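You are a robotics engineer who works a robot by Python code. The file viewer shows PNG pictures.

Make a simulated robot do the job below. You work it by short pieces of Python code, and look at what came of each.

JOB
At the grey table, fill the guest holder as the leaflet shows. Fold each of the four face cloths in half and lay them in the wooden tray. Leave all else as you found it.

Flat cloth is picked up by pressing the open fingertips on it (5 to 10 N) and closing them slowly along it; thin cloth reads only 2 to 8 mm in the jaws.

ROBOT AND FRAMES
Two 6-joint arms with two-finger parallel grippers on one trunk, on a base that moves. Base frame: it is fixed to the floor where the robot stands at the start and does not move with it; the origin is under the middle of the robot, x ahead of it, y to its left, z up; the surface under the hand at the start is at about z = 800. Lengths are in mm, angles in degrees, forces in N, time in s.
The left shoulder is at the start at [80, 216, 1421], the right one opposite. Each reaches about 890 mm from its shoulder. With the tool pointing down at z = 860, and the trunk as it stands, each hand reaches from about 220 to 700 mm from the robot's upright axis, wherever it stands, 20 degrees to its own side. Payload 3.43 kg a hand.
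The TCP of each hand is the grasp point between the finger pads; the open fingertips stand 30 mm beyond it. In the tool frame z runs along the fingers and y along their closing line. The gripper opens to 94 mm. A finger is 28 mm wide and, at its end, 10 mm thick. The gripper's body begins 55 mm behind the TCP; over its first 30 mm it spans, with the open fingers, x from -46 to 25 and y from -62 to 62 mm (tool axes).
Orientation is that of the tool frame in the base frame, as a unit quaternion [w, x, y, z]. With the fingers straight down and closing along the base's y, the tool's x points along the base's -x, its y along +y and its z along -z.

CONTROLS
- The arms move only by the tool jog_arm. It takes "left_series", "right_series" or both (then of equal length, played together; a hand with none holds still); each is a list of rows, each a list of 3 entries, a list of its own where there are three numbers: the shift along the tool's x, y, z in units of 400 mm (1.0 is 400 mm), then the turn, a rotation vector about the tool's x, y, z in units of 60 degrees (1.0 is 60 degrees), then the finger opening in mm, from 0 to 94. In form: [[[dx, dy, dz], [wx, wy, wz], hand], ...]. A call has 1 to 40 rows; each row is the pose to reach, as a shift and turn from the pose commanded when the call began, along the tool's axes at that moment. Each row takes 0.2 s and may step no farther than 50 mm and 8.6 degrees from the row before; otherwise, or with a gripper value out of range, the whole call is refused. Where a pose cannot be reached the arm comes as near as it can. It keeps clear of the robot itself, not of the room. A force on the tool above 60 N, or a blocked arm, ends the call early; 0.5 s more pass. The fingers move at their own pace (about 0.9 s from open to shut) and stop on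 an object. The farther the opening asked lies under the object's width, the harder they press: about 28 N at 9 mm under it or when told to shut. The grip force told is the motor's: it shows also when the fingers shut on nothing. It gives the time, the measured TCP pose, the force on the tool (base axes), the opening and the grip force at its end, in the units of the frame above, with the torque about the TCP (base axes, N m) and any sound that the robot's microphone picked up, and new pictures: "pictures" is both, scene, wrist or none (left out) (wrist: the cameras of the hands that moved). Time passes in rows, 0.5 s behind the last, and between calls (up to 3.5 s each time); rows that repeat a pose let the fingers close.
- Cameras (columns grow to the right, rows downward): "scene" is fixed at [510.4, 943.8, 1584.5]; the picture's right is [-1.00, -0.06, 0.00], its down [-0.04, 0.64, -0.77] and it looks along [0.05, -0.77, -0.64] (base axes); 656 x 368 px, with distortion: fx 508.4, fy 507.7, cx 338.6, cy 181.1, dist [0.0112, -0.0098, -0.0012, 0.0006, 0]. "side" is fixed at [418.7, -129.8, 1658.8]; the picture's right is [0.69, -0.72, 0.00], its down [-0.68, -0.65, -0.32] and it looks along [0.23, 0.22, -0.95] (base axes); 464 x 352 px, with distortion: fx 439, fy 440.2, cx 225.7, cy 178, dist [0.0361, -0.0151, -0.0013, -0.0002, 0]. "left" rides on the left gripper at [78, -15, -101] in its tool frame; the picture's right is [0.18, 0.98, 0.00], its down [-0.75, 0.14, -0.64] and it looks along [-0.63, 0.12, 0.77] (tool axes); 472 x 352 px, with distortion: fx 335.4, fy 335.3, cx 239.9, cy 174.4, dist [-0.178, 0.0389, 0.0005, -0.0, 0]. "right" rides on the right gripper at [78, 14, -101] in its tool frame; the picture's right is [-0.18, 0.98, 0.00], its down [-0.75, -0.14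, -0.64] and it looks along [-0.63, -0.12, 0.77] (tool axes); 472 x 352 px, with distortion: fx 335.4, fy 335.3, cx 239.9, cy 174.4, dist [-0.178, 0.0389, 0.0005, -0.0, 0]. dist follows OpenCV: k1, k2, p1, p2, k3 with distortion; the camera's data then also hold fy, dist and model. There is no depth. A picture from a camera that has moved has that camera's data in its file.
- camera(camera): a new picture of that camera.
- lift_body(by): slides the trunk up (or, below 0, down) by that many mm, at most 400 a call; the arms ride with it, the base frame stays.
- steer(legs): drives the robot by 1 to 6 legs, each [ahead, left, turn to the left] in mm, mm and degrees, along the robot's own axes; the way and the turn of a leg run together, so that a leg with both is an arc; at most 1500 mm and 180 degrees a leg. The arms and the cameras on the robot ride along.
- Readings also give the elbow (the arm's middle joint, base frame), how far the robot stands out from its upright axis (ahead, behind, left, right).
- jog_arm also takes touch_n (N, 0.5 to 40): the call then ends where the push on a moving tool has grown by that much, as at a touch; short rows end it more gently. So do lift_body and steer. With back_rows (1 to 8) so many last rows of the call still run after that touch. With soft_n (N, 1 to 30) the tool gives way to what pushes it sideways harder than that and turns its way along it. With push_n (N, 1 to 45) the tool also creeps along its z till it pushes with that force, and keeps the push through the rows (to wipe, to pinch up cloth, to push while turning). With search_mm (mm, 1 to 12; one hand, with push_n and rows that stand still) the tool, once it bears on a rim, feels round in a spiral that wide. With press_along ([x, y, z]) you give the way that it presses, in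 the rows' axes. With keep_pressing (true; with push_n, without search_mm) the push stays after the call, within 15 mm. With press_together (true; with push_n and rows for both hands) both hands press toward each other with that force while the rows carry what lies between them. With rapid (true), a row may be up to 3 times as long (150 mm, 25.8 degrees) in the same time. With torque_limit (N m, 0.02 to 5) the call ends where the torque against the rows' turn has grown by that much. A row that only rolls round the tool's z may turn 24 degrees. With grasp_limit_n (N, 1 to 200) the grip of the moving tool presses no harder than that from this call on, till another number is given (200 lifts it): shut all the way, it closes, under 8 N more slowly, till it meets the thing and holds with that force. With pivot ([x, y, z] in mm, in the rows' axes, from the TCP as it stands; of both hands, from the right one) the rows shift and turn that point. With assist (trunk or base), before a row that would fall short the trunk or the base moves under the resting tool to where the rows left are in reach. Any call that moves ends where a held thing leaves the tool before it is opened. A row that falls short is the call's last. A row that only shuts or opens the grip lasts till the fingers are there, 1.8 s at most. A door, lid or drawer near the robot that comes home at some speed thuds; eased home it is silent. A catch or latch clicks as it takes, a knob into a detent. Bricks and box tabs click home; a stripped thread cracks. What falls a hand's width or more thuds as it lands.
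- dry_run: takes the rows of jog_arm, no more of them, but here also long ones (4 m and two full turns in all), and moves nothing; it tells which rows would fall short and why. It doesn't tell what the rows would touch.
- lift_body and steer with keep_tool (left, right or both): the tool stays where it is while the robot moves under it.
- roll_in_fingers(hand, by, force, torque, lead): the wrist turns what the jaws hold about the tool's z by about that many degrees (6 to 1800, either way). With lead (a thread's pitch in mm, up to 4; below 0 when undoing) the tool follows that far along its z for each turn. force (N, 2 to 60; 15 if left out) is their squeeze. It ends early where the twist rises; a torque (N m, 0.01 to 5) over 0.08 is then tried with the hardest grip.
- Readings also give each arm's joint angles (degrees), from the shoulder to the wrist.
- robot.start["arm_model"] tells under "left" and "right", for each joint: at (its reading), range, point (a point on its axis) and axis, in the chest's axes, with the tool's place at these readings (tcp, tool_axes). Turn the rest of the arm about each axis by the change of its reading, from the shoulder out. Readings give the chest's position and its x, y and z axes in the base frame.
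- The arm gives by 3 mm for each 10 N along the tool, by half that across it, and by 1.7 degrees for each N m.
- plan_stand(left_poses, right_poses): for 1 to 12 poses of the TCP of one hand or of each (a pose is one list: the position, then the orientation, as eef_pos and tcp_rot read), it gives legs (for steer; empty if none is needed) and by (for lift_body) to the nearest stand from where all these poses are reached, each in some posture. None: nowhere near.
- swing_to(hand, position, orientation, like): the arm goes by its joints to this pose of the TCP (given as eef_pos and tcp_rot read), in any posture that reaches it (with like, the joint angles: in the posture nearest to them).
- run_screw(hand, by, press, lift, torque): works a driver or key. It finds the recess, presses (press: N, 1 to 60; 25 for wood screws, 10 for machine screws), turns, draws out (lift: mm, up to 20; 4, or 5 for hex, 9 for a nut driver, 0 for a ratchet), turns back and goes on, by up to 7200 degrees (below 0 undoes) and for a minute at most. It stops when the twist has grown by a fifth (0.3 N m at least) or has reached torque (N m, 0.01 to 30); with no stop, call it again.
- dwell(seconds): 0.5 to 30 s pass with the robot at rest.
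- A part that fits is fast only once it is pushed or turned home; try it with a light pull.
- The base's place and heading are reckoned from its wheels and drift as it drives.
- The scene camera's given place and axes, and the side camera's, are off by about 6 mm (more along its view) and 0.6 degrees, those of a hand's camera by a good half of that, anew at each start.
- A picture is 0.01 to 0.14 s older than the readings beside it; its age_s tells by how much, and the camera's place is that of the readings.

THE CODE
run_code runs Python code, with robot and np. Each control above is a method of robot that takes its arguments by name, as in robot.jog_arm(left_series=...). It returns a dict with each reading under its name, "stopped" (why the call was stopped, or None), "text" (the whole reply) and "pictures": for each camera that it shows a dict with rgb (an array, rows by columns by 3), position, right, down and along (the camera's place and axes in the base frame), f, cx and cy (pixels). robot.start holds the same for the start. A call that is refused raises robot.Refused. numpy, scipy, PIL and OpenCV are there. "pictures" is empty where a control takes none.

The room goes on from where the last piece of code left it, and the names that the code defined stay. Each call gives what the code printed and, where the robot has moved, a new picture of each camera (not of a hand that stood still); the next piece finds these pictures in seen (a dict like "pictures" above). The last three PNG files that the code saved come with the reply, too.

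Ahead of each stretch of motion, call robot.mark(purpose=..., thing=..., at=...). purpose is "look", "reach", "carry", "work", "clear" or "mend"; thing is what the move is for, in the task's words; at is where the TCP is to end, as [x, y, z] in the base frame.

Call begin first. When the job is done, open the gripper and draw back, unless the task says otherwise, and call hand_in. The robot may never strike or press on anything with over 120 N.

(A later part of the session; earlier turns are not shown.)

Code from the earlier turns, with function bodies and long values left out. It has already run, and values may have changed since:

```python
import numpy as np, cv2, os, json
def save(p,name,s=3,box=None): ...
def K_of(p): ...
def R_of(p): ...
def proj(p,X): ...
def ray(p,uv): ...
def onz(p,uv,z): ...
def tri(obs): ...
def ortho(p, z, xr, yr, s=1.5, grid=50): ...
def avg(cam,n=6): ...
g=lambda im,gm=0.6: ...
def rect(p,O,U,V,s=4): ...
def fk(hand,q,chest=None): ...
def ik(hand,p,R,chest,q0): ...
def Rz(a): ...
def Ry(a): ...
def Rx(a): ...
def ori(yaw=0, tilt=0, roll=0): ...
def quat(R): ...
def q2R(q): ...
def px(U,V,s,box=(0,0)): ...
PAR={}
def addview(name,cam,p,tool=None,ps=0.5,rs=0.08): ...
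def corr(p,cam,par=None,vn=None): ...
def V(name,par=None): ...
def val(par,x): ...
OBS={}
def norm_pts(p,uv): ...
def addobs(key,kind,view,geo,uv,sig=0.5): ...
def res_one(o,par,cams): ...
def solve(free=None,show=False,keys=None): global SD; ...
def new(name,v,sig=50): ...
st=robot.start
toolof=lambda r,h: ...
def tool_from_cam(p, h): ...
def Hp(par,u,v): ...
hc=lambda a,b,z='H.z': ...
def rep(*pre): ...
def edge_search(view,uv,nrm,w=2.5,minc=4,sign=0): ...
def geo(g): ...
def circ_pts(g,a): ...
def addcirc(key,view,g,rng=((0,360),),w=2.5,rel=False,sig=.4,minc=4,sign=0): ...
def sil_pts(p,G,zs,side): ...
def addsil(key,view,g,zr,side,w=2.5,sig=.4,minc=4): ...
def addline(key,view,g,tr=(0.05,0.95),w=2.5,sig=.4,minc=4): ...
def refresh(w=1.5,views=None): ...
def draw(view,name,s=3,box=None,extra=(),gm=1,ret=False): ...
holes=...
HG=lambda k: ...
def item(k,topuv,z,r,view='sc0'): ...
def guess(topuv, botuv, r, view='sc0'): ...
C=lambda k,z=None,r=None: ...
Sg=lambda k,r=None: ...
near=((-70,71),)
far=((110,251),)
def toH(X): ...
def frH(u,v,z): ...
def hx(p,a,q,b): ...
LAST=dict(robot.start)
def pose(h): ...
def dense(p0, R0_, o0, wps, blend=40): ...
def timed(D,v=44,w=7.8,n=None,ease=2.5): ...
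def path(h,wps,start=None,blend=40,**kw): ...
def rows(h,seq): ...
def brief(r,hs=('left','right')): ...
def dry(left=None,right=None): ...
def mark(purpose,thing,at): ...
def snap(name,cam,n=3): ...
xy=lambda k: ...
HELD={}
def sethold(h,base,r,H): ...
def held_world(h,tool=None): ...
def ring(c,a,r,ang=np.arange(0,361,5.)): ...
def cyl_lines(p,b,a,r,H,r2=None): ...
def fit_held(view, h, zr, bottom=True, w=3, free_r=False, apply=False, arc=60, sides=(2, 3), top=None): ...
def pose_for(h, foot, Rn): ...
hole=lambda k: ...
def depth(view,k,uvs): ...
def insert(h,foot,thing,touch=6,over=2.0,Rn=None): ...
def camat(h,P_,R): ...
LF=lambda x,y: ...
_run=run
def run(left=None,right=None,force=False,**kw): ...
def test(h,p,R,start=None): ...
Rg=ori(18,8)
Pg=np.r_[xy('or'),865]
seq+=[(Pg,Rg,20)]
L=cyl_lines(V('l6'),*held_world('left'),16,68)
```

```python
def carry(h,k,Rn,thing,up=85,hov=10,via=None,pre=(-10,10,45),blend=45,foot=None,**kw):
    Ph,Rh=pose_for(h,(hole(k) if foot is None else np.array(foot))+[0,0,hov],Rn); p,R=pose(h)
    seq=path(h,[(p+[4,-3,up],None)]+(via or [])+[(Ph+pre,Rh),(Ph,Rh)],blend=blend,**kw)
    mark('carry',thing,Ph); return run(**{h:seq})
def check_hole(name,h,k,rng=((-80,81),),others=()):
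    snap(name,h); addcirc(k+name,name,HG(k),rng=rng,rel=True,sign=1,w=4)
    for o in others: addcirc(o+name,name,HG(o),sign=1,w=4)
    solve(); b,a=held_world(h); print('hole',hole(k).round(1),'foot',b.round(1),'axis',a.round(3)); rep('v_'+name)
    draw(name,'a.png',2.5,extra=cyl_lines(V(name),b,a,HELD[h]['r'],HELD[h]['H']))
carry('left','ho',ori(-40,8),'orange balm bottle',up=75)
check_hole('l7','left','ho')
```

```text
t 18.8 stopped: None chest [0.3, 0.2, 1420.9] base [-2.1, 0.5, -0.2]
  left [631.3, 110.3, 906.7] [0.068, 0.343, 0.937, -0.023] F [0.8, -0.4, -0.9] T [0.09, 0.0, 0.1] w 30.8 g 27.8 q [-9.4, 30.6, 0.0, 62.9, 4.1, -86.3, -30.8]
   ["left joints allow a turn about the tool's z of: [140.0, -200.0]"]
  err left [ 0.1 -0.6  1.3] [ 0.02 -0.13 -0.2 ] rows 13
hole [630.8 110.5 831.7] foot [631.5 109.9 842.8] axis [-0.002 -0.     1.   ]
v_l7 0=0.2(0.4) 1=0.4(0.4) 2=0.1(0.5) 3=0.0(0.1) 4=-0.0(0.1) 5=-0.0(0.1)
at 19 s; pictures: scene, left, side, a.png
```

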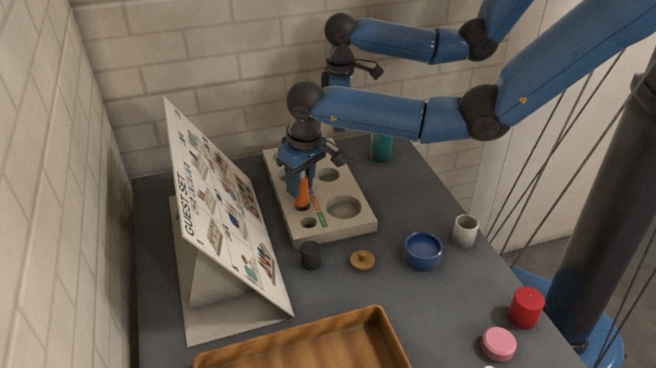

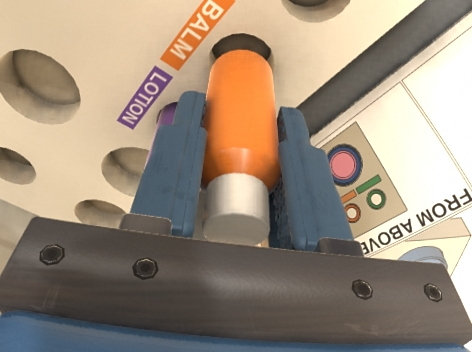

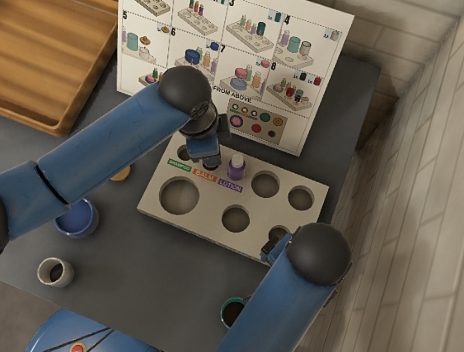

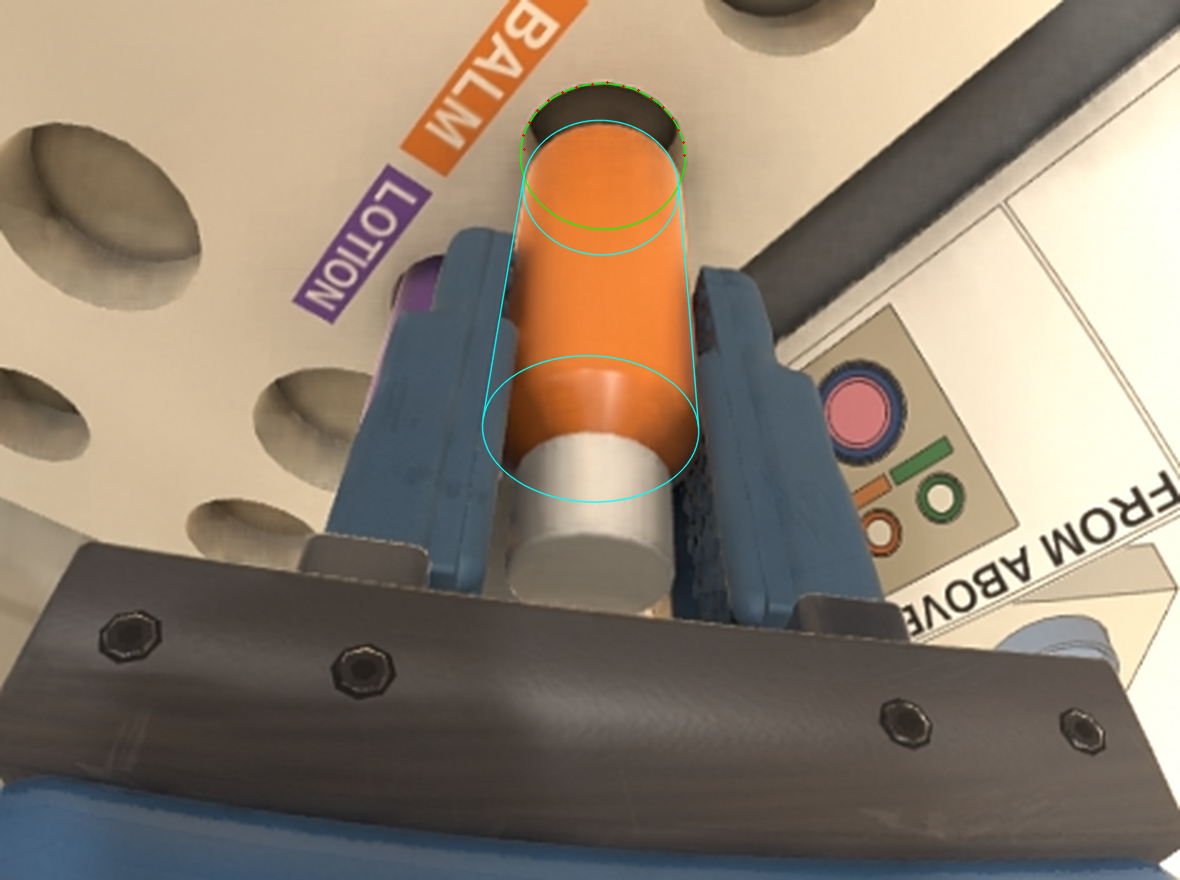

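```python
b=insert('left',np.r_[hole('ho')[:2],809.5],'orange balm bottle')
if b[2]<812:
    p,R=pose('left'); new('gr.x',305); new('gr.y',529)
    Rg=ori(40,5); Pg=np.r_[xy('gr'),865]
    seq=[(p,R,46)]+path('left',[(p-85*R[:,2],None,50),(Pg-85*Rg[:,2],Rg,60)],start=(p,R,46),blend=30)
    print(dry(left=seq))
    mark('reach','green shampoo bottle',seq[-1][0]); r=run(left=seq)
    snap('l8','left'); draw('l8','a.png',2.5,extra=cyl_lines(V('l8'),np.r_[xy('gr'),800.7],np.array([0,0,1.]),16,68)+[np.r_[xy('gr'),893,11]])
```

```text
t 21.0 stopped: stopped in row 6 (left hand): the force on the tool changed by as much as was asked; the commanded pose now lies on the row's line, as far along as the tool got chest [0.9, 0.0, 1420.8] base [-2.0, 0.5, -0.2]
  left [630.8, 111.3, 874.5] [0.068, 0.342, 0.937, -0.023] F [0.6, -2.0, -1.5] T [0.33, -0.19, 0.13] w 30.8 g 27.6 q [-9.3, 31.1, 0.0, 56.2, 4.1, -80.2, -31.3]
   ["left joints allow a turn about the tool's z of: [140.0, -200.0]", "stopped in row 6 (left hand): the force on the tool changed by as much as was asked; the commanded pose now lies on the row's line, as far along as the tool got"]
  err left [0.1 0.4 3.1] [ 0.02 -0.12  0.11] rows 6
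foot [631.  110.9 810.6] target [630.8 110.5 809.5]
every row is in reach
t 25.4 stopped: None chest [0.3, -0.1, 1420.8] base [-2.1, 0.5, -0.2]
  left [298.8, 524.1, 950.1] [0.041, -0.34, 0.939, 0.016] F [1.3, -4.8, 0.1] T [0.64, 0.03, 0.13] w 59.8 g 0.0 q [55.4, 2.9, 0.0, 110.8, 1.4, -108.9, -15.1]
   ["left joints allow a turn about the tool's z of: [150.0, -180.0]"]
  err left [-0.5 -0.1  0.4] [ 0.12  0.04 -0.19] rows 17
at 25 s; pictures: scene, left, side, a.png
```

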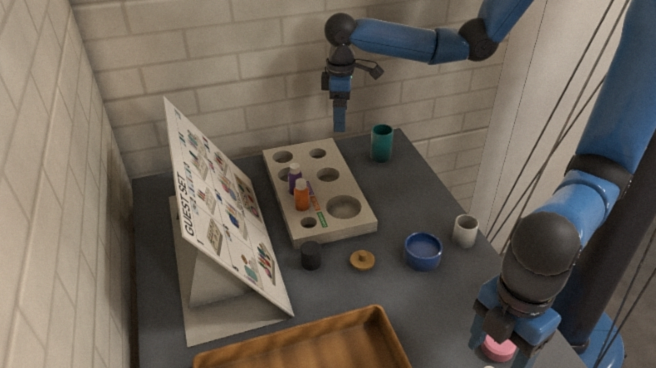

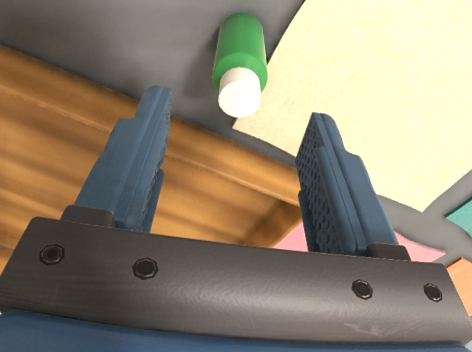

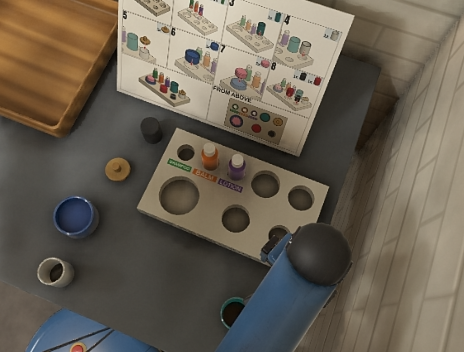

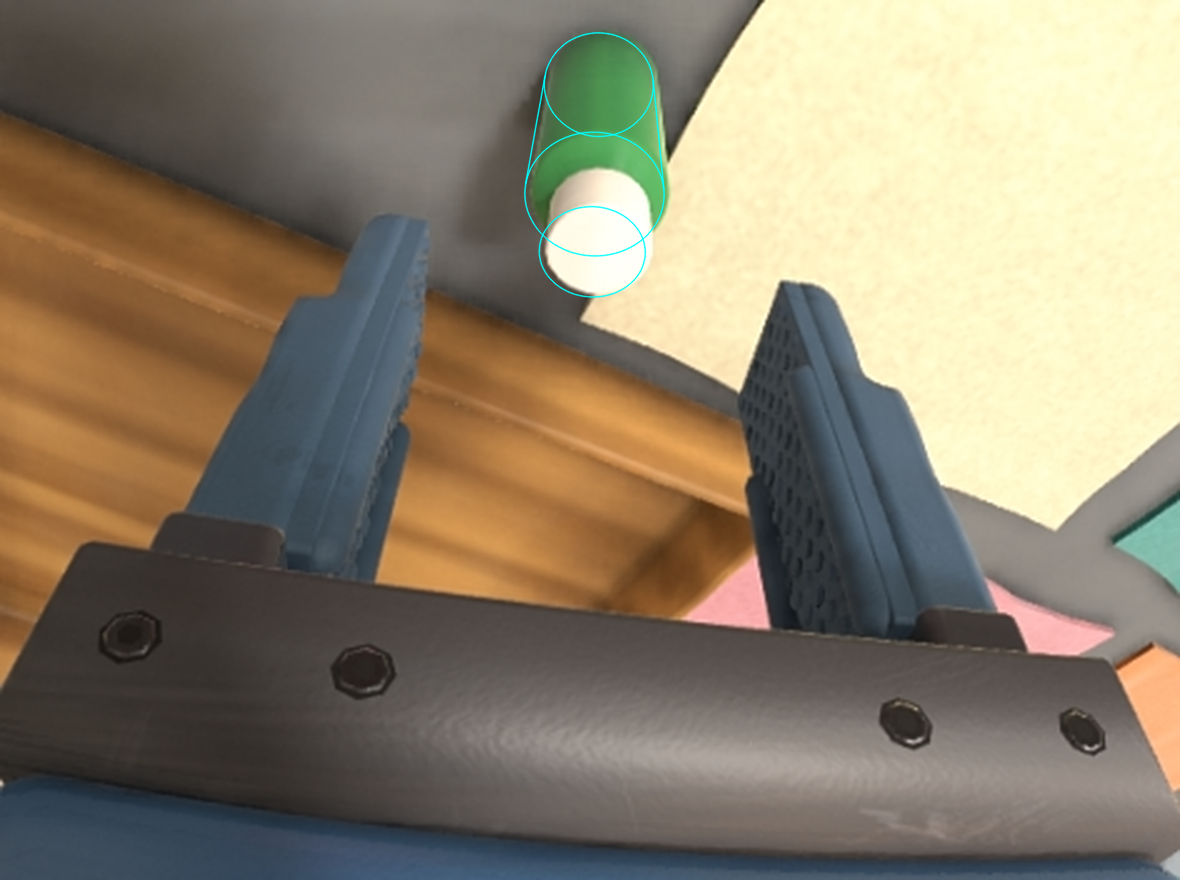

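```python
PAR['gr.y']+=1.2;PAR['gr.x']-=1.2
for s_ in (1,-1): addsil(f'grsil{s_}l8','l8',Sg('gr','B.r'),(812,858),s_,w=3)
addcirc('grtop_l8','l8',C('gr','B.z','B.cr'),rng=((110,251),),rel=True,w=3); addcirc('grtop_sc0','sc0',C('gr','B.z','B.cr'),rng=((140,221),),rel=True,w=2)
addcirc('sotop_l6','l6',C('so'),rng=((-180,180),),rel=True,w=1) if False else None
solve(); refresh(1.5,['l8']); solve(); rep('gr.','v_l8'); draw('l8','b.png',2.5)
Pg=np.r_[xy('gr'),865]
seq=path('left',[(Pg,Rg,46)],v=30); seq+=[(Pg,Rg,20)]
mark('reach','green shampoo bottle',Pg); r=run(left=seq)
sethold('left',np.r_[xy('gr'),PAR['T.z']],16,68)
snap('l9','left'); L=cyl_lines(V('l9'),*held_world('left'),16,68); draw('l9','c.png',2,extra=L)
assert 29<r['left_width']<33
carry('left','hg',ori(-40,5),'green shampoo bottle',up=100,pre=(-10,10,58),blend=40)
check_hole('l10','left','hg')
```

```text
gr. x=303.2(0.7) y=529.0(0.8)
v_l8 0=-0.0(0.5) 1=0.1(0.5) 2=-0.1(0.5) 3=0.0(0.1) 4=-0.0(0.1) 5=-0.0(0.1)
t 27.5 stopped: None chest [0.3, 0.1, 1420.8] base [-2.1, 0.5, -0.2]
  left [303.4, 528.9, 865.1] [0.038, -0.343, 0.938, 0.014] F [-0.6, -0.6, 0.4] T [0.1, -0.13, 0.08] w 30.8 g 28.2 q [55.2, 1.9, 0.0, 96.5, 1.2, -94.0, -14.9]
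   ["left joints allow a turn about the tool's z of: [150.0, -180.0]"]
  err left [ 0.2 -0.1  0.1] [-0.22  0.28  0.17] rows 6
t 31.1 stopped: None chest [0.3, 0.3, 1420.8] base [-2.1, 0.5, -0.2]
  left [611.0, 162.5, 906.5] [0.041, 0.341, 0.939, -0.016] F [-0.3, -1.4, 0.2] T [0.15, -0.16, 0.12] w 30.8 g 28.2 q [-4.6, 27.3, 0.0, 68.4, 3.0, -91.7, -35.1]
   ["left joints allow a turn about the tool's z of: [130.0, -200.0]"]
  err left [-0.3  0.6  0.6] [-0.36 -0.22  0.08] rows 16
hole [611.1 162.1 831.9] foot [611.3 162.3 842.3] axis [-0.004  0.006  1.   ]
v_l10 =0.1(0.4) 0=0.1(0.4) 1=0.3(0.4) 2=0.1(0.5) 3=0.0(0.1) 4=-0.0(0.1) 5=-0.0(0.1)
at 31 s; pictures: scene, left, side, b.png, c.png, a.png
```

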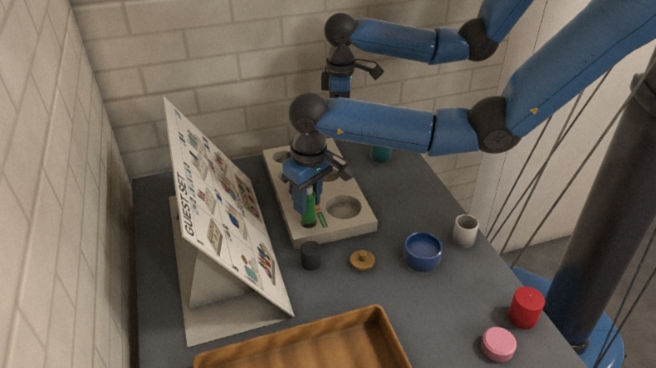

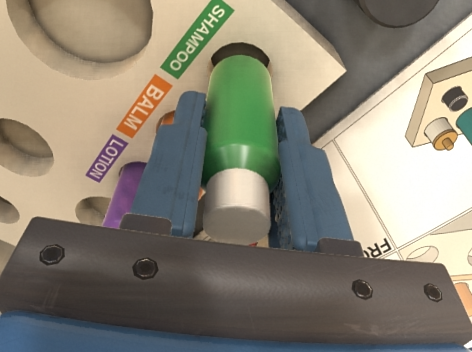

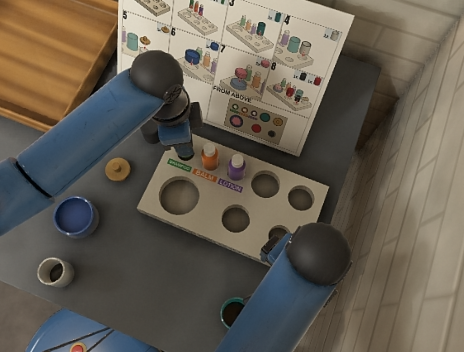

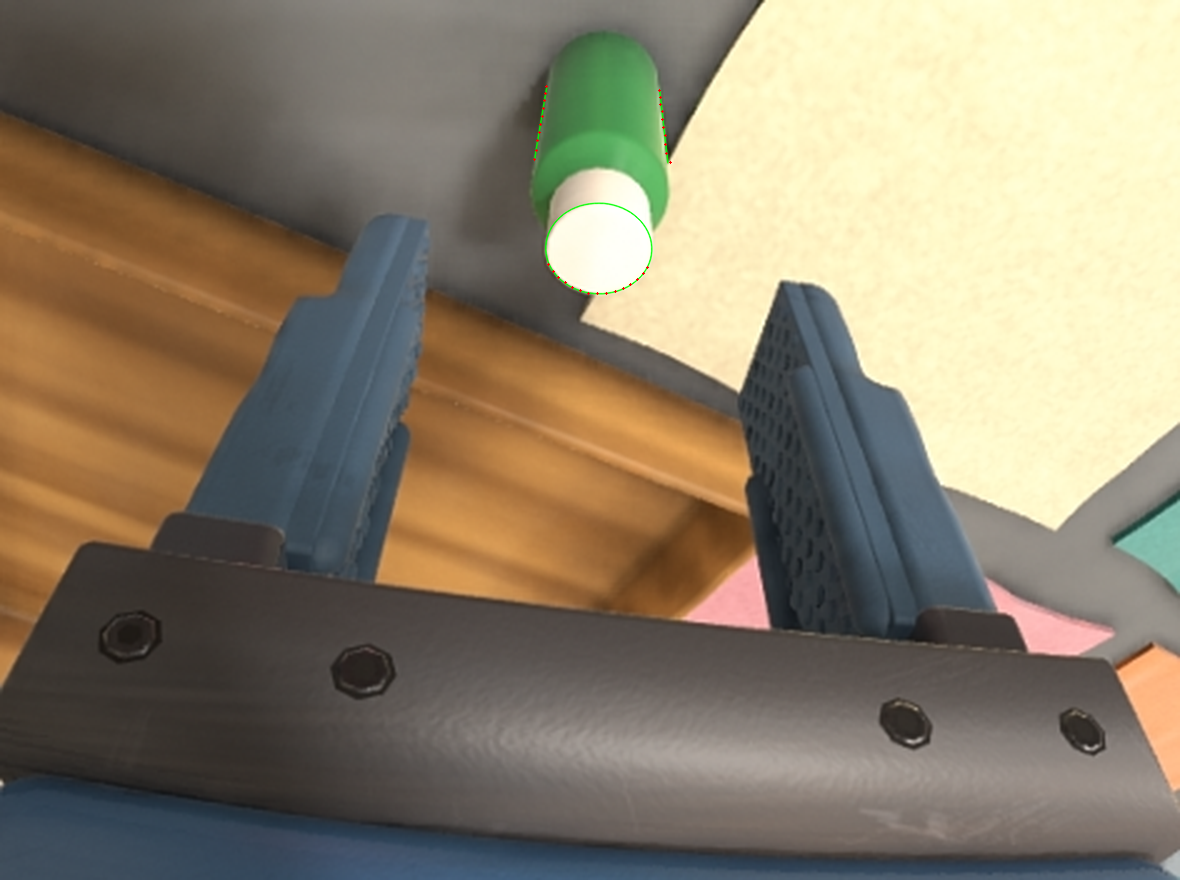

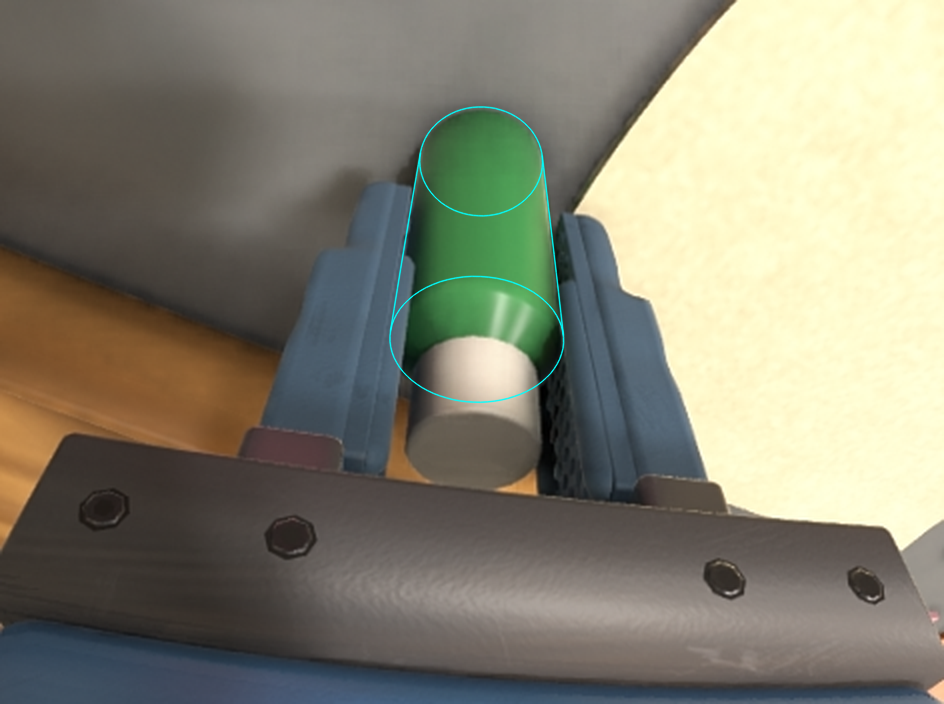

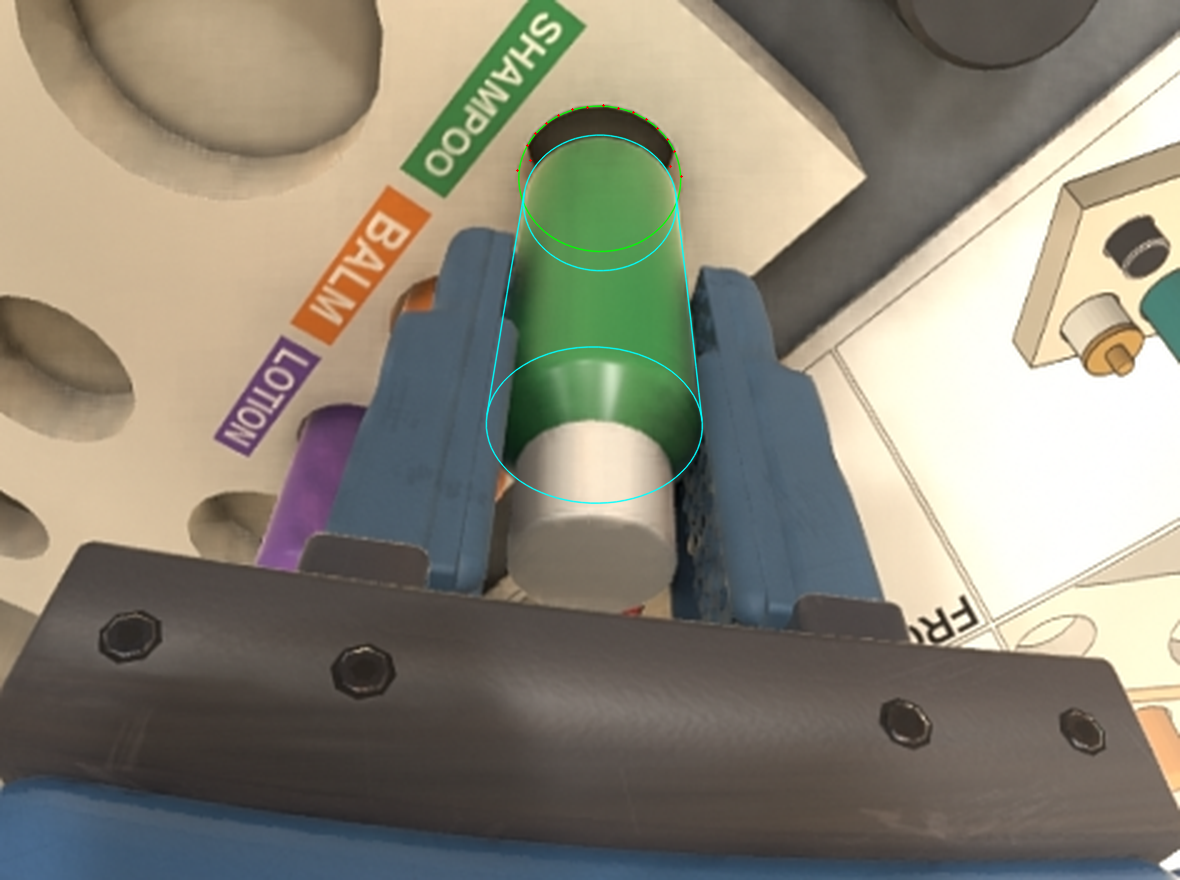

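```python
b=insert('left',np.r_[hole('hg')[:2],809.5],'green shampoo bottle')
B3=(355,112)
X=guess(px(388,247,14,B3),px(365,712,14,B3),27,'sc1'); print(X)
for a,v in zip('xyzr',list(X)+[27]): new('tu.'+a,v)
addcirc('tutop_sc1','sc1',C('tu'),rng=far,rel=True,w=1.5,minc=2); addcirc('tubot_sc1','sc1',C('tu','T.z'),rng=near,rel=True,sig=1.2,w=1.5,minc=2)
for s_ in (1,-1): addsil(f'tusil{s_}sc1','sc1',Sg('tu'),(810,875),s_,w=1.5,minc=2)
solve([k for k in PAR if k.startswith('tu.')]); rep('tu.')
draw('sc1','b.png',10,(355,112,410,172)); draw('sd1','a.png',10,(205,280,275,345),extra=[geo(C('tu'))],gm=.6)
```

```text
t 33.3 stopped: stopped in row 6 (left hand): the force on the tool changed by as much as was asked; the commanded pose now lies on the row's line, as far along as the tool got chest [0.9, 0.0, 1420.8] base [-2.0, 0.5, -0.2]
  left [612.2, 161.9, 875.1] [0.034, 0.341, 0.939, -0.013] F [-0.1, -0.1, 1.3] T [0.02, -0.07, 0.08] w 30.8 g 28.2 q [-4.8, 28.4, 0.0, 61.2, 2.5, -86.1, -35.2]
   ["left joints allow a turn about the tool's z of: [130.0, -200.0]", "stopped in row 6 (left hand): the force on the tool changed by as much as was asked; the commanded pose now lies on the row's line, as far along as the tool got"]
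  err left [ 1.2 -0.   3.4] [0.24 0.41 0.  ] rows 6
foot [611.8 162.4 810.9] target [611.1 162.1 809.5]
[ 451.6317626  -127.19691641  883.87832132]
tu. x=451.3(0.4) y=-125.4(2.4) z=882.4(1.8) r=27.0(0.5)
at 33 s; pictures: scene, left, side, b.png, a.png
```

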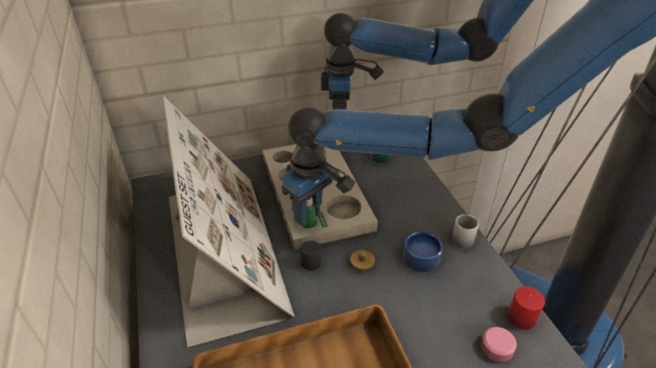

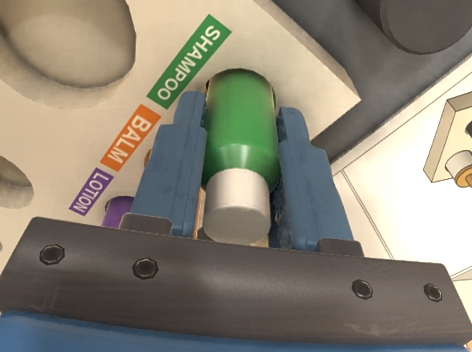

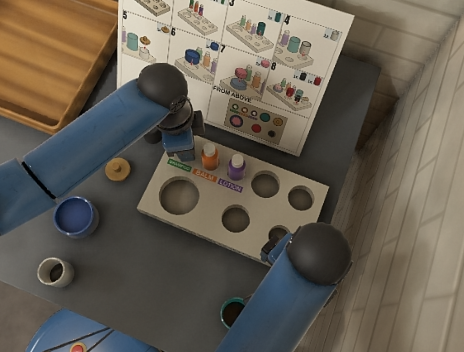

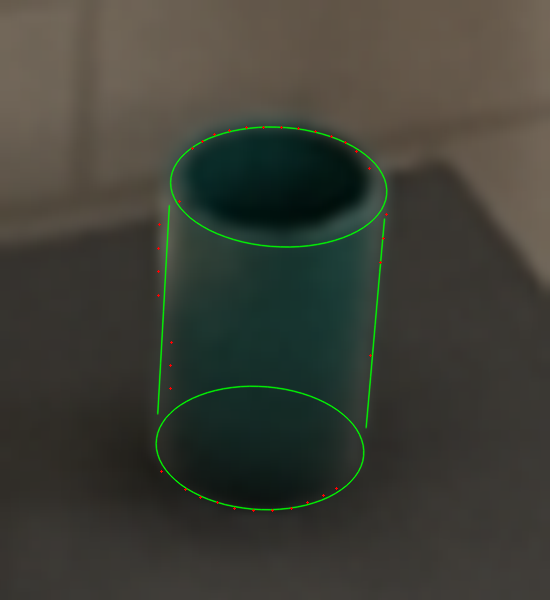

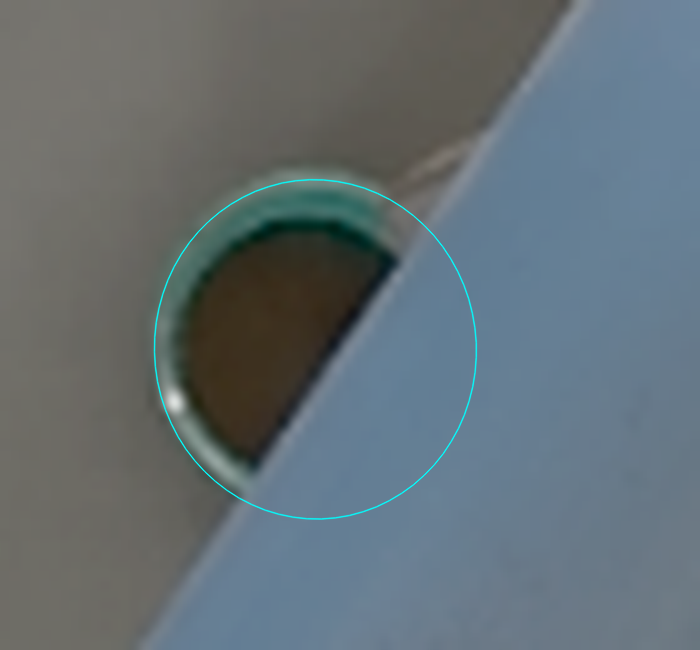

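```python
addcirc('tutop_sd1','sd1',C('tu'),rng=((20,170),),w=2); solve([k for k in PAR if k.startswith('tu.')]); rep('tu.')
def kin(h,p,R,T=0,base=(0,0,0),q0=None):
    ch=(np.array([base[0],base[1],1420.8+T]),Rz(base[2])); q0=q0 if q0 is not None else st[h+'_joint angles']
    q,e=ik(h,np.array(p,float),R,ch,q0); el=Rz(-base[2])@(fk(h,q,ch)[2][3]-[base[0],base[1],0])
    return q.round().astype(int).tolist(),round(float(e),1),el.round().astype(int).tolist()
T=-90
for nm,h,p,R in [('tu hov','right',np.r_[xy('tu'),878]-80*ori(10,22)[:,2],ori(10,22)),('tu','right',np.r_[xy('tu'),878],ori(10,22)),('tu up','right',np.r_[xy('tu'),950],ori(10,22)),
  ('ht','right',np.r_[hole('ht')[:2],887],ori(-35,22)),('ht up','right',np.r_[hole('ht')[:2],950],ori(-35,22)),
  ('ja hov','left',np.r_[xy('ja'),866]-75*ori(-75,28)[:,2],ori(-75,28)),('ja','left',np.r_[xy('ja'),866],ori(-75,28)),('ja up','left',np.r_[xy('ja')+[20,0],930],ori(-75,28)),
  ('hj','left',np.r_[hole('hj')[:2],875],ori(-48,28)),('hj up','left',np.r_[hole('hj')[:2],960],ori(-48,28)),
  ('li','left',np.r_[xy('li'),846],ori(0,20)),('li up','left',np.r_[xy('li'),930],ori(0,20)),('lid on','left',np.r_[hole('hj')[:2],903],ori(-30,20)),
  ('di','left',np.r_[xy('di'),858],ori(0,15)),('di up','left',np.r_[xy('di'),920],ori(0,15)),
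  ('park','right',[400,-200,960],ori(0,25))]:
    print(nm,kin(h,p,R,T))
```

```text
tu. x=452.0(0.3) y=-125.1(0.7) z=882.3(0.9) r=27.2(0.4)
tu hov ([-15, -4, 0, 134, -2, -108, 4], 0.0, [89, -213, 967])
tu ([-15, -5, 0, 120, -2, -93, 4], 0.0, [83, -215, 967])
tu up ([-15, 0, 0, 129, -2, -107, 4], 0.0, [115, -206, 969])
ht ([-26, 42, 0, 53, -19, -84, 61], 0.0, [322, -96, 1087])
ht up ([-26, 43, 0, 63, -19, -94, 58], 0.0, [326, -95, 1091])
ja hov ([24, -27, 0, 145, 31, -115, -84], 15.6, [-39, 163, 991])
ja ([14, -27, 0, 134, 29, -104, -82], 0.0, [-50, 182, 992])
ja up ([13, -21, 0, 142, 31, -115, -73], 3.2, [-13, 195, 979])
hj ([-21, 44, 0, 46, 14, -65, -30], 0.0, [338, 116, 1094])
hj up ([-21, 44, 0, 61, 13, -80, -26], 0.0, [339, 116, 1095])
li ([5, -1, 0, 110, 2, -89, -4], 0.0, [113, 218, 968])
li up ([5, 4, 0, 120, 2, -105, -4], 0.0, [143, 221, 972])
lid on ([-24, 47, 0, 46, 2, -74, -6], 0.0, [346, 96, 1113])
di ([2, -17, 0, 128, 1, -97, -2], 0.0, [11, 213, 973])
di up ([2, -13, 0, 137, 1, -109, -2], 0.0, [37, 214, 969])
park ([-4, -11, 0, 141, -2, -105, 3], 0.0, [48, -218, 968])
at 33 s; pictures: none, as the robot has not moved
```

```python
def dryw(h,wps,dz=0):
    return dry(**{h:[(np.array(p,float)+[0,0,dz],R,50) for p,R in wps]})[:260]
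J=xy('ja')
for yaw,tilt in ((62,15),(45,20),(30,20),(80,15)):
    R=ori(yaw,tilt); print('R',yaw,tilt,kin('right',np.r_[J,866],R,T),kin('right',np.r_[J,940],R,T),dryw('right',[([450,-50,950],ori(20,20)),([380,120,940],R),(np.r_[J,940],R),(np.r_[J,866],R)],90))
for yaw,tilt in ((-50,28),(-40,25),(-55,22),(-30,22)):
    R=ori(yaw,tilt); print('L',yaw,tilt,kin('left',np.r_[J,866],R,T),kin('left',np.r_[J+[15,-12],915],R,T),kin('left',np.r_[hole('hj')[:2],875],ori(-48,tilt),T),dryw('left',[([560,160,930],R),(np.r_[J+[15,-12],915],R),(np.r_[J,866],R)],90))
```

```text
R 62 15 ([-62, 6, 0, 107, 0, -98, 0], 0.0, [113, -152, 974]) ([-62, 10, 0, 116, 0, -111, 0], 0.0, [126, -126, 981]) right hand would fall short: row 2, 3, 4 (row 2: the arm would meet the other arm; short by 6.0 mm and 1.0 degrees; no clear posture reaches the last pose from here; it does with the base 0.0 mm ahead and 100.0 to the left; it does with the tool turned by [14.
R 45 20 ([-66, 3, 0, 109, -7, -94, 19], 0.0, [104, -163, 971]) ([-66, 8, 0, 118, -7, -107, 17], 0.0, [115, -137, 977]) right hand would fall short: row 2, 3, 4 (row 2: the arm would meet the other arm; short by 14.0 mm and 2.0 degrees; no clear posture reaches the last pose from here; it does with the base 0.0 mm ahead and 100.0 to the left; it does with the tool turned by [29
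R 30 20 ([-68, 5, 0, 107, -12, -96, 35], 0.0, [105, -154, 973]) ([-68, 9, 0, 116, -13, -109, 32], 0.0, [115, -128, 979]) right hand would fall short: row 2, 3, 4 (row 2: the arm would meet the other arm; short by 29.0 mm and 2.0 degrees; no clear posture reaches the last pose from here; it does with the base 0.0 mm ahead and 100.0 to the left; with assist the robot looks for a p
R 80 15 ([-60, 6, 0, 107, 5, -99, -19], 0.0, [117, -151, 974]) ([-60, 11, 0, 115, 5, -112, -17], 0.0, [131, -126, 982]) right hand would fall short: row 2, 3, 4 (row 2: the arm would meet the other arm; short by 4.0 mm and 1.0 degrees; no clear posture reaches the last pose from here; it does with the base 0.0 mm ahead and 100.0 to the left; it does with the tool turned by [12.
L -50 28 ([10, -35, 0, 138, 24, -88, -58], 0.0, [-95, 183, 1013]) ([5, -30, 0, 145, 23, -97, -49], 0.0, [-71, 202, 999]) ([-21, 44, 0, 46, 14, -65, -30], 0.0, [338, 116, 1094]) every row is in reach
L -40 25 ([3, -36, 0, 139, 17, -84, -42], 0.0, [-104, 205, 1016]) ([-2, -31, 0, 146, 15, -95, -34], 0.0, [-75, 220, 1001]) ([-21, 46, 0, 43, 12, -67, -29], 0.0, [346, 111, 1105]) every row is in reach
L -55 22 ([5, -32, 0, 138, 19, -95, -57], 0.0, [-78, 201, 1003]) ([1, -26, 0, 144, 19, -104, -49], 0.0, [-47, 214, 990]) ([-22, 49, 0, 38, 10, -67, -28], 0.0, [355, 105, 1119]) every row is in reach
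L -30 22 ([-4, -36, 0, 140, 9, -84, -25], 0.0, [-103, 229, 1016]) ([-8, -30, 0, 146, 8, -95, -19], 0.0, [-70, 238, 1000]) ([-22, 49, 0, 38, 10, -67, -28], 0.0, [355, 105, 1119]) every row is in reach
at 33 s; pictures: scene, side
```

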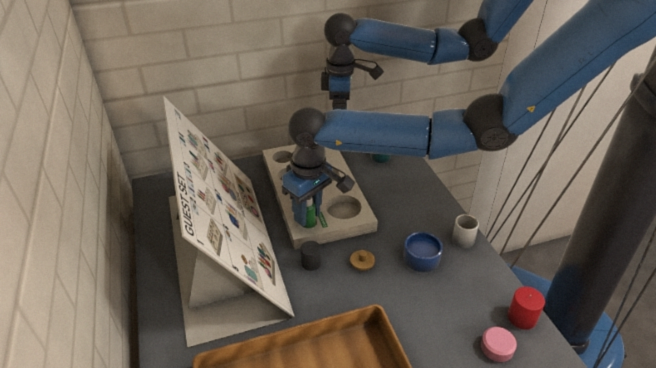

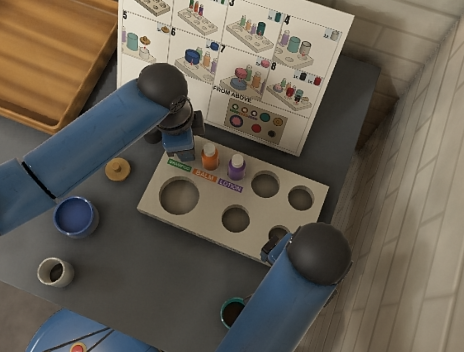

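```python
T=-85
Rj=ori(-50,22); Hj=np.r_[xy('ja')+[2,-2],912]; print(kin('left',Hj,Rj,T))
Rt=ori(10,22); Ht=np.r_[xy('tu'),876]-75*Rt[:,2]
p,R=pose('left')
sl=[(p,R,46)]+path('left',[(p-90*R[:,2],None,50),(Hj-[0,0,T],Rj,72)],start=(p,R,46),blend=30)
pr,Rr=pose('right')
sr=[(pr,Rr,94)]+path('right',[(Ht-[0,0,T],Rt,78)],n=len(sl)-1)
print(dry(sl,sr))
mark('reach','teal tumbler (right hand) and white jar (left hand)',Ht); r=run(sl,sr)
def lift(by,**kw):
    r=robot.lift_body(by=by,**kw); LAST.update(r); brief(r); return r
lift(T)
snap('r1','right'); snap('l11','left'); snap('sd2','side',4); snap('sc2','scene',4)
up=np.array([0,0,1.])
draw('r1','a.png',2.5,extra=cyl_lines(V('r1'),np.r_[xy('tu'),800.7],up,27,82)+[geo(HG(k)) for k in holes])
draw('l11','b.png',2.5,extra=cyl_lines(V('l11'),np.r_[xy('ja'),800.7],up,24,54))
```

```text
([3, -30, 0, 145, 18, -100, -48], 0.0, [-72, 207, 1005])
every row is in reach
t 37.0 stopped: None chest [0.3, 0.1, 1420.8] base [-2.0, 0.5, -0.2]
  left [280.1, 165.0, 996.2] [0.175, 0.415, 0.889, -0.079] F [0.3, -1.6, 1.1] T [0.2, -0.11, 0.21] w 72.6 g 0.1 q [3.0, -31.1, 0.0, 145.0, 17.6, -99.4, -47.9]
  right [423.8, -129.9, 1030.9] [0.191, -0.087, 0.978, 0.014] F [2.7, -0.4, -0.1] T [0.05, 0.16, -0.14] w 77.0 g 0.0 q [-15.3, -5.4, 0.0, 132.9, -2.3, -105.6, 4.1]
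   ["left joints allow a turn about the tool's z of: [120.0, -220.0]", "right joints allow a turn about the tool's z of: [160.0, -170.0]"]
  err left [-1.6 -0.4 -0.8] [ 0.07 -0.3   0.01] rows 13
  err right [-0.6  0.1  0.4] [-0.32 -0.13  0.1 ] rows 13
t 38.6 stopped: None chest [0.1, 0.0, 1335.7] base [-2.1, 0.5, -0.2]
  left [280.5, 165.1, 911.3] [0.175, 0.414, 0.89, -0.079] F [-0.9, -0.7, -1.2] T [-0.07, -0.2, 0.14] w 72.6 g 0.1 q [3.0, -31.0, 0.0, 145.0, 17.6, -99.6, -47.9]
  right [423.9, -129.9, 946.7] [0.191, -0.087, 0.978, 0.014] F [0.3, 0.3, -0.4] T [-0.18, -0.1, -0.01] w 77.0 g 0.0 q [-15.3, -5.3, 0.0, 133.0, -2.3, -105.7, 4.1]
at 39 s; pictures: scene, right, left, side, a.png, b.png
```

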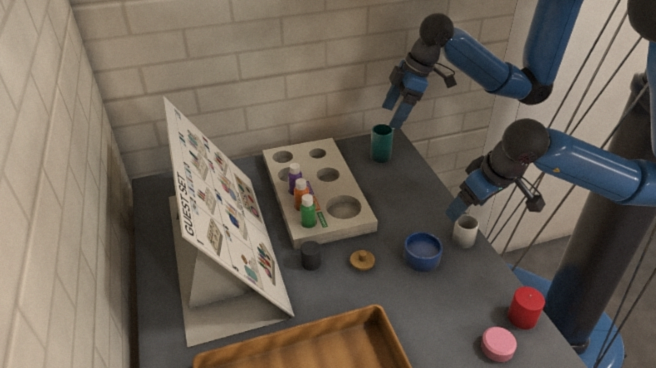

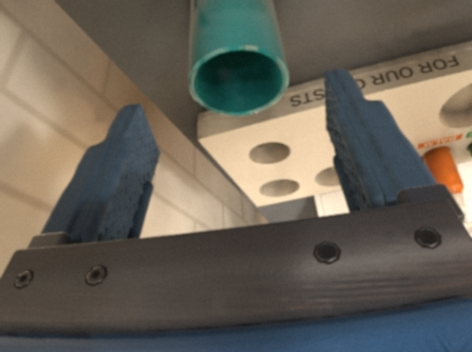

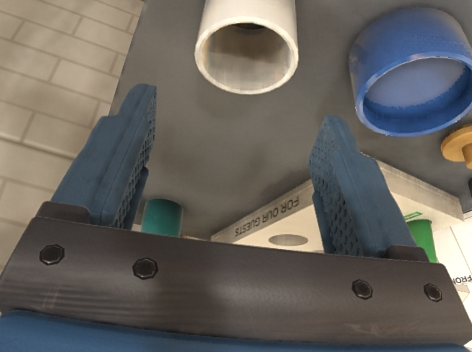

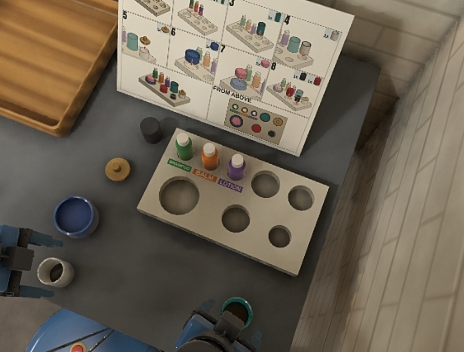

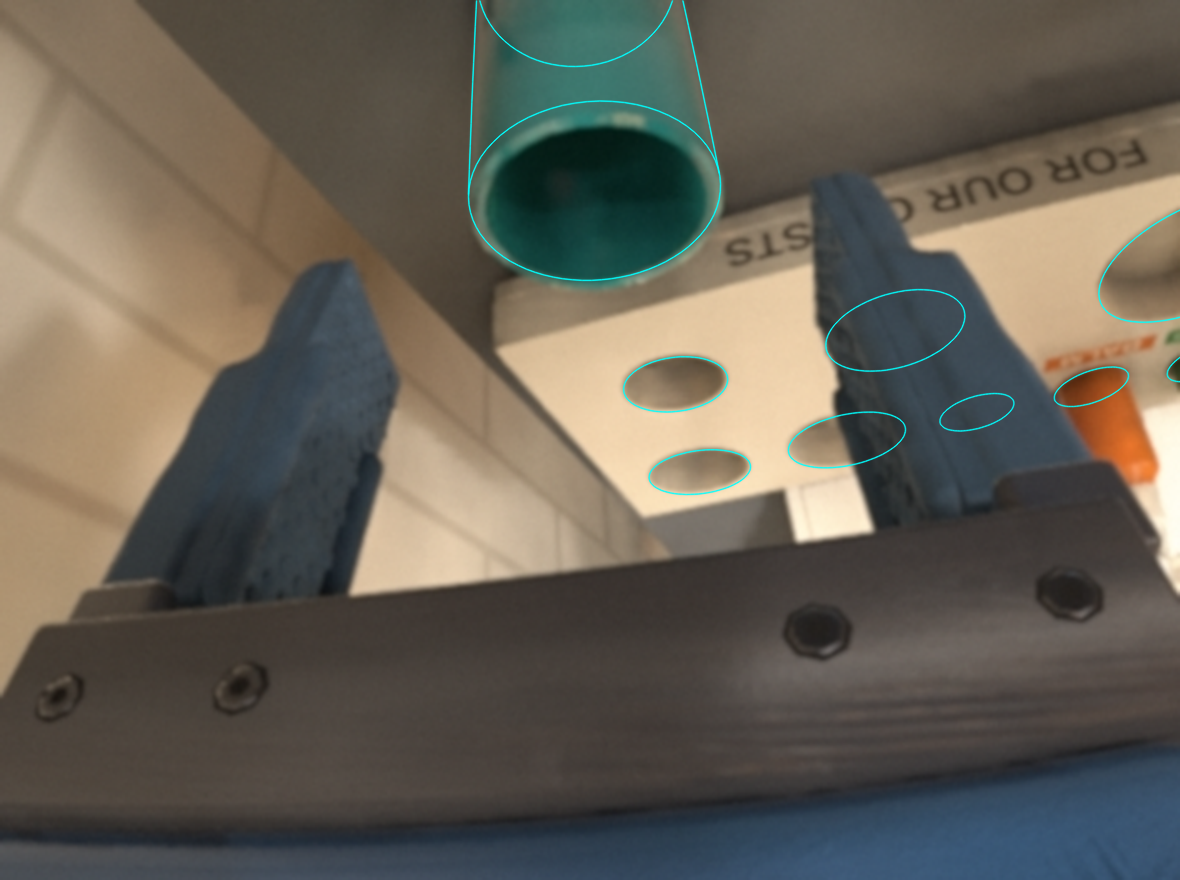

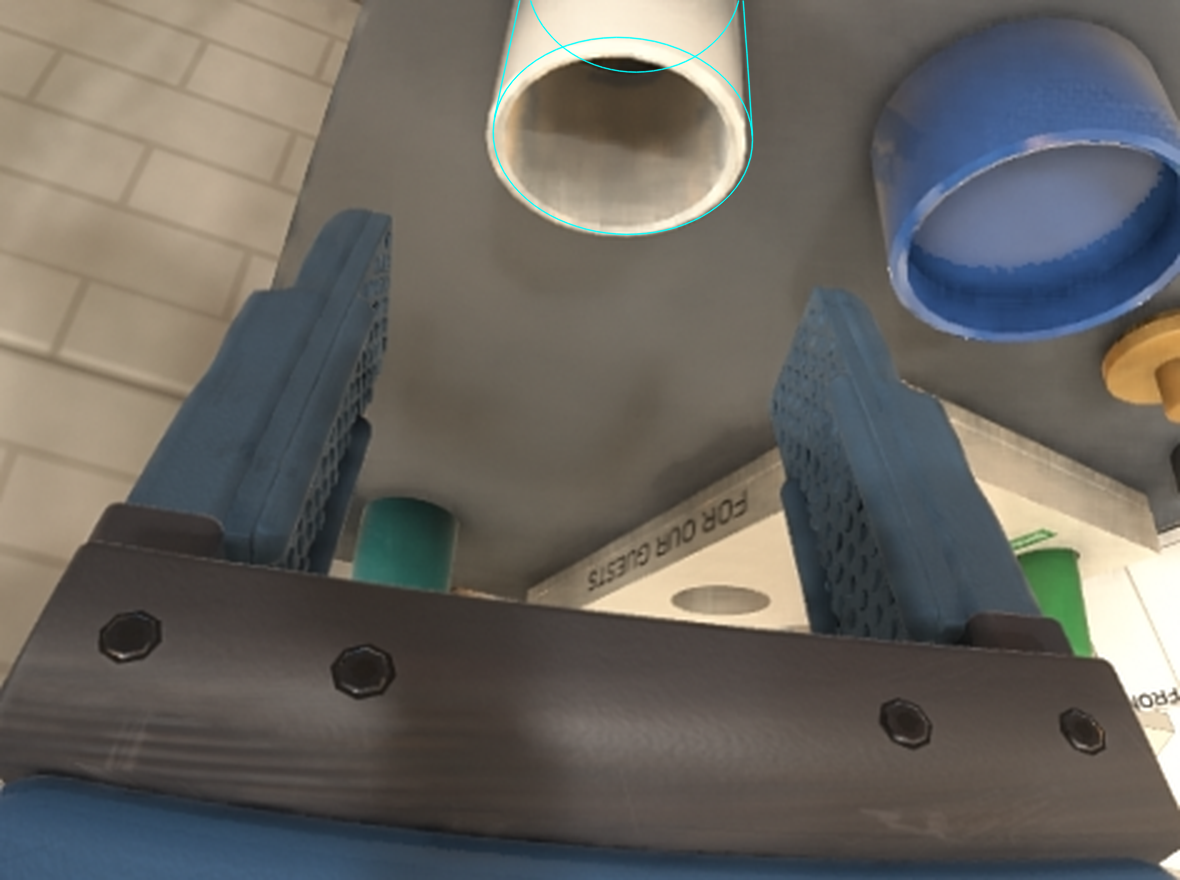

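```python
for k in ('tutop_sc1','tusil1sc1','tusil-1sc1','tubot_sc1'):
    if k in OBS: OBS[k]['sig']=1.5
PAR['tu.z']=885.5
addcirc('tutop_r1','r1',C('tu'),rng=((100,261),),rel=True,w=2.5); new('tu.ri',24,2); addcirc('tuin_r1','r1',C('tu',r='tu.ri'),w=2.5,sign=1)
for s_ in (1,-1): addsil(f'tusil{s_}r1','r1',Sg('tu'),(835,878),s_,w=2.5); addsil(f'tusil{s_}l11','l11',Sg('tu'),(805,838),s_,w=2.5)
addcirc('tubot_l11','l11',C('tu','T.z'),rng=near,rel=True,w=2,sig=1)
addcirc('tutop_sd2','sd2',C('tu'),rng=((-90,120),),w=1.5)
for k in ('hb','hj'): addcirc(k+'r1','r1',HG(k),sign=1); addcirc(k+'sd2','sd2',HG(k),sign=1,w=1.5)
addcirc('hdr1','r1',HG('hd'),rng=((250,330),),sign=1)
addcirc('hrl11','l11',HG('hr'),sign=1)
addcirc('jatop_l11','l11',C('ja'),rng=((100,261),),rel=True,w=4,sign=-1)
for s_ in (1,-1): addsil(f'jasil{s_}l11','l11',Sg('ja'),(826,850),s_,w=4)
addcirc('ditop_l11','l11',C('di'),rng=((110,251),),rel=True,w=4); addcirc('ditop_l5','l5',C('di'),rng=((110,251),),rel=True,w=3)
for s_ in (1,-1): addsil(f'disil{s_}l11','l11',Sg('di'),(806,832),s_,w=4)
solve(); refresh(1.5,['r1','l11','sd2']); solve(); rep('H.','T.','f.','right','left','tu.','ja.','di.','v_r1','v_l11')
draw('r1','a.png',2.5); draw('l11','b.png',2.5)
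```

```text
H. x=608.8(0.6) y=27.7(0.4) a=20.8(0.1) z=831.8(0.9) L=165.1(0.4) W=92.4(0.3)
T. z=801.1(0.9)
f. w=13.4(0.3) z=29.0(1.2) y=47.3(0.2)
right 0=0.7(0.5) 1=2.3(0.8) 2=5.9(0.9) 3=0.2(0.1) 4=-0.4(0.1) 5=0.1(0.1)
left 0=0.1(0.3) 1=-1.8(0.7) 2=1.3(0.7) 3=-0.1(0.1) 4=-0.2(0.1) 5=-0.0(0.1)
tu. x=451.4(0.6) y=-124.9(0.4) z=886.2(1.0) r=26.5(0.1) ri=23.3(0.2)
ja. x=278.9(0.5) y=167.1(0.5) z=854.9(0.9) r=23.8(0.1)
di. x=371.6(0.5) y=223.4(0.4) z=836.8(0.9) r=37.9(0.1)
v_r1 0=-0.0(0.4) 1=0.1(0.4) 2=0.3(0.5) 3=0.0(0.1) 4=-0.0(0.1) 5=-0.0(0.1)
v_l11 =-0.0(0.4) 0=0.3(0.4) 1=-0.3(0.4) 2=0.0(0.4) 3=0.0(0.1) 4=-0.0(0.1) 5=0.0(0.1)
at 39 s; pictures: a.png, b.png
```

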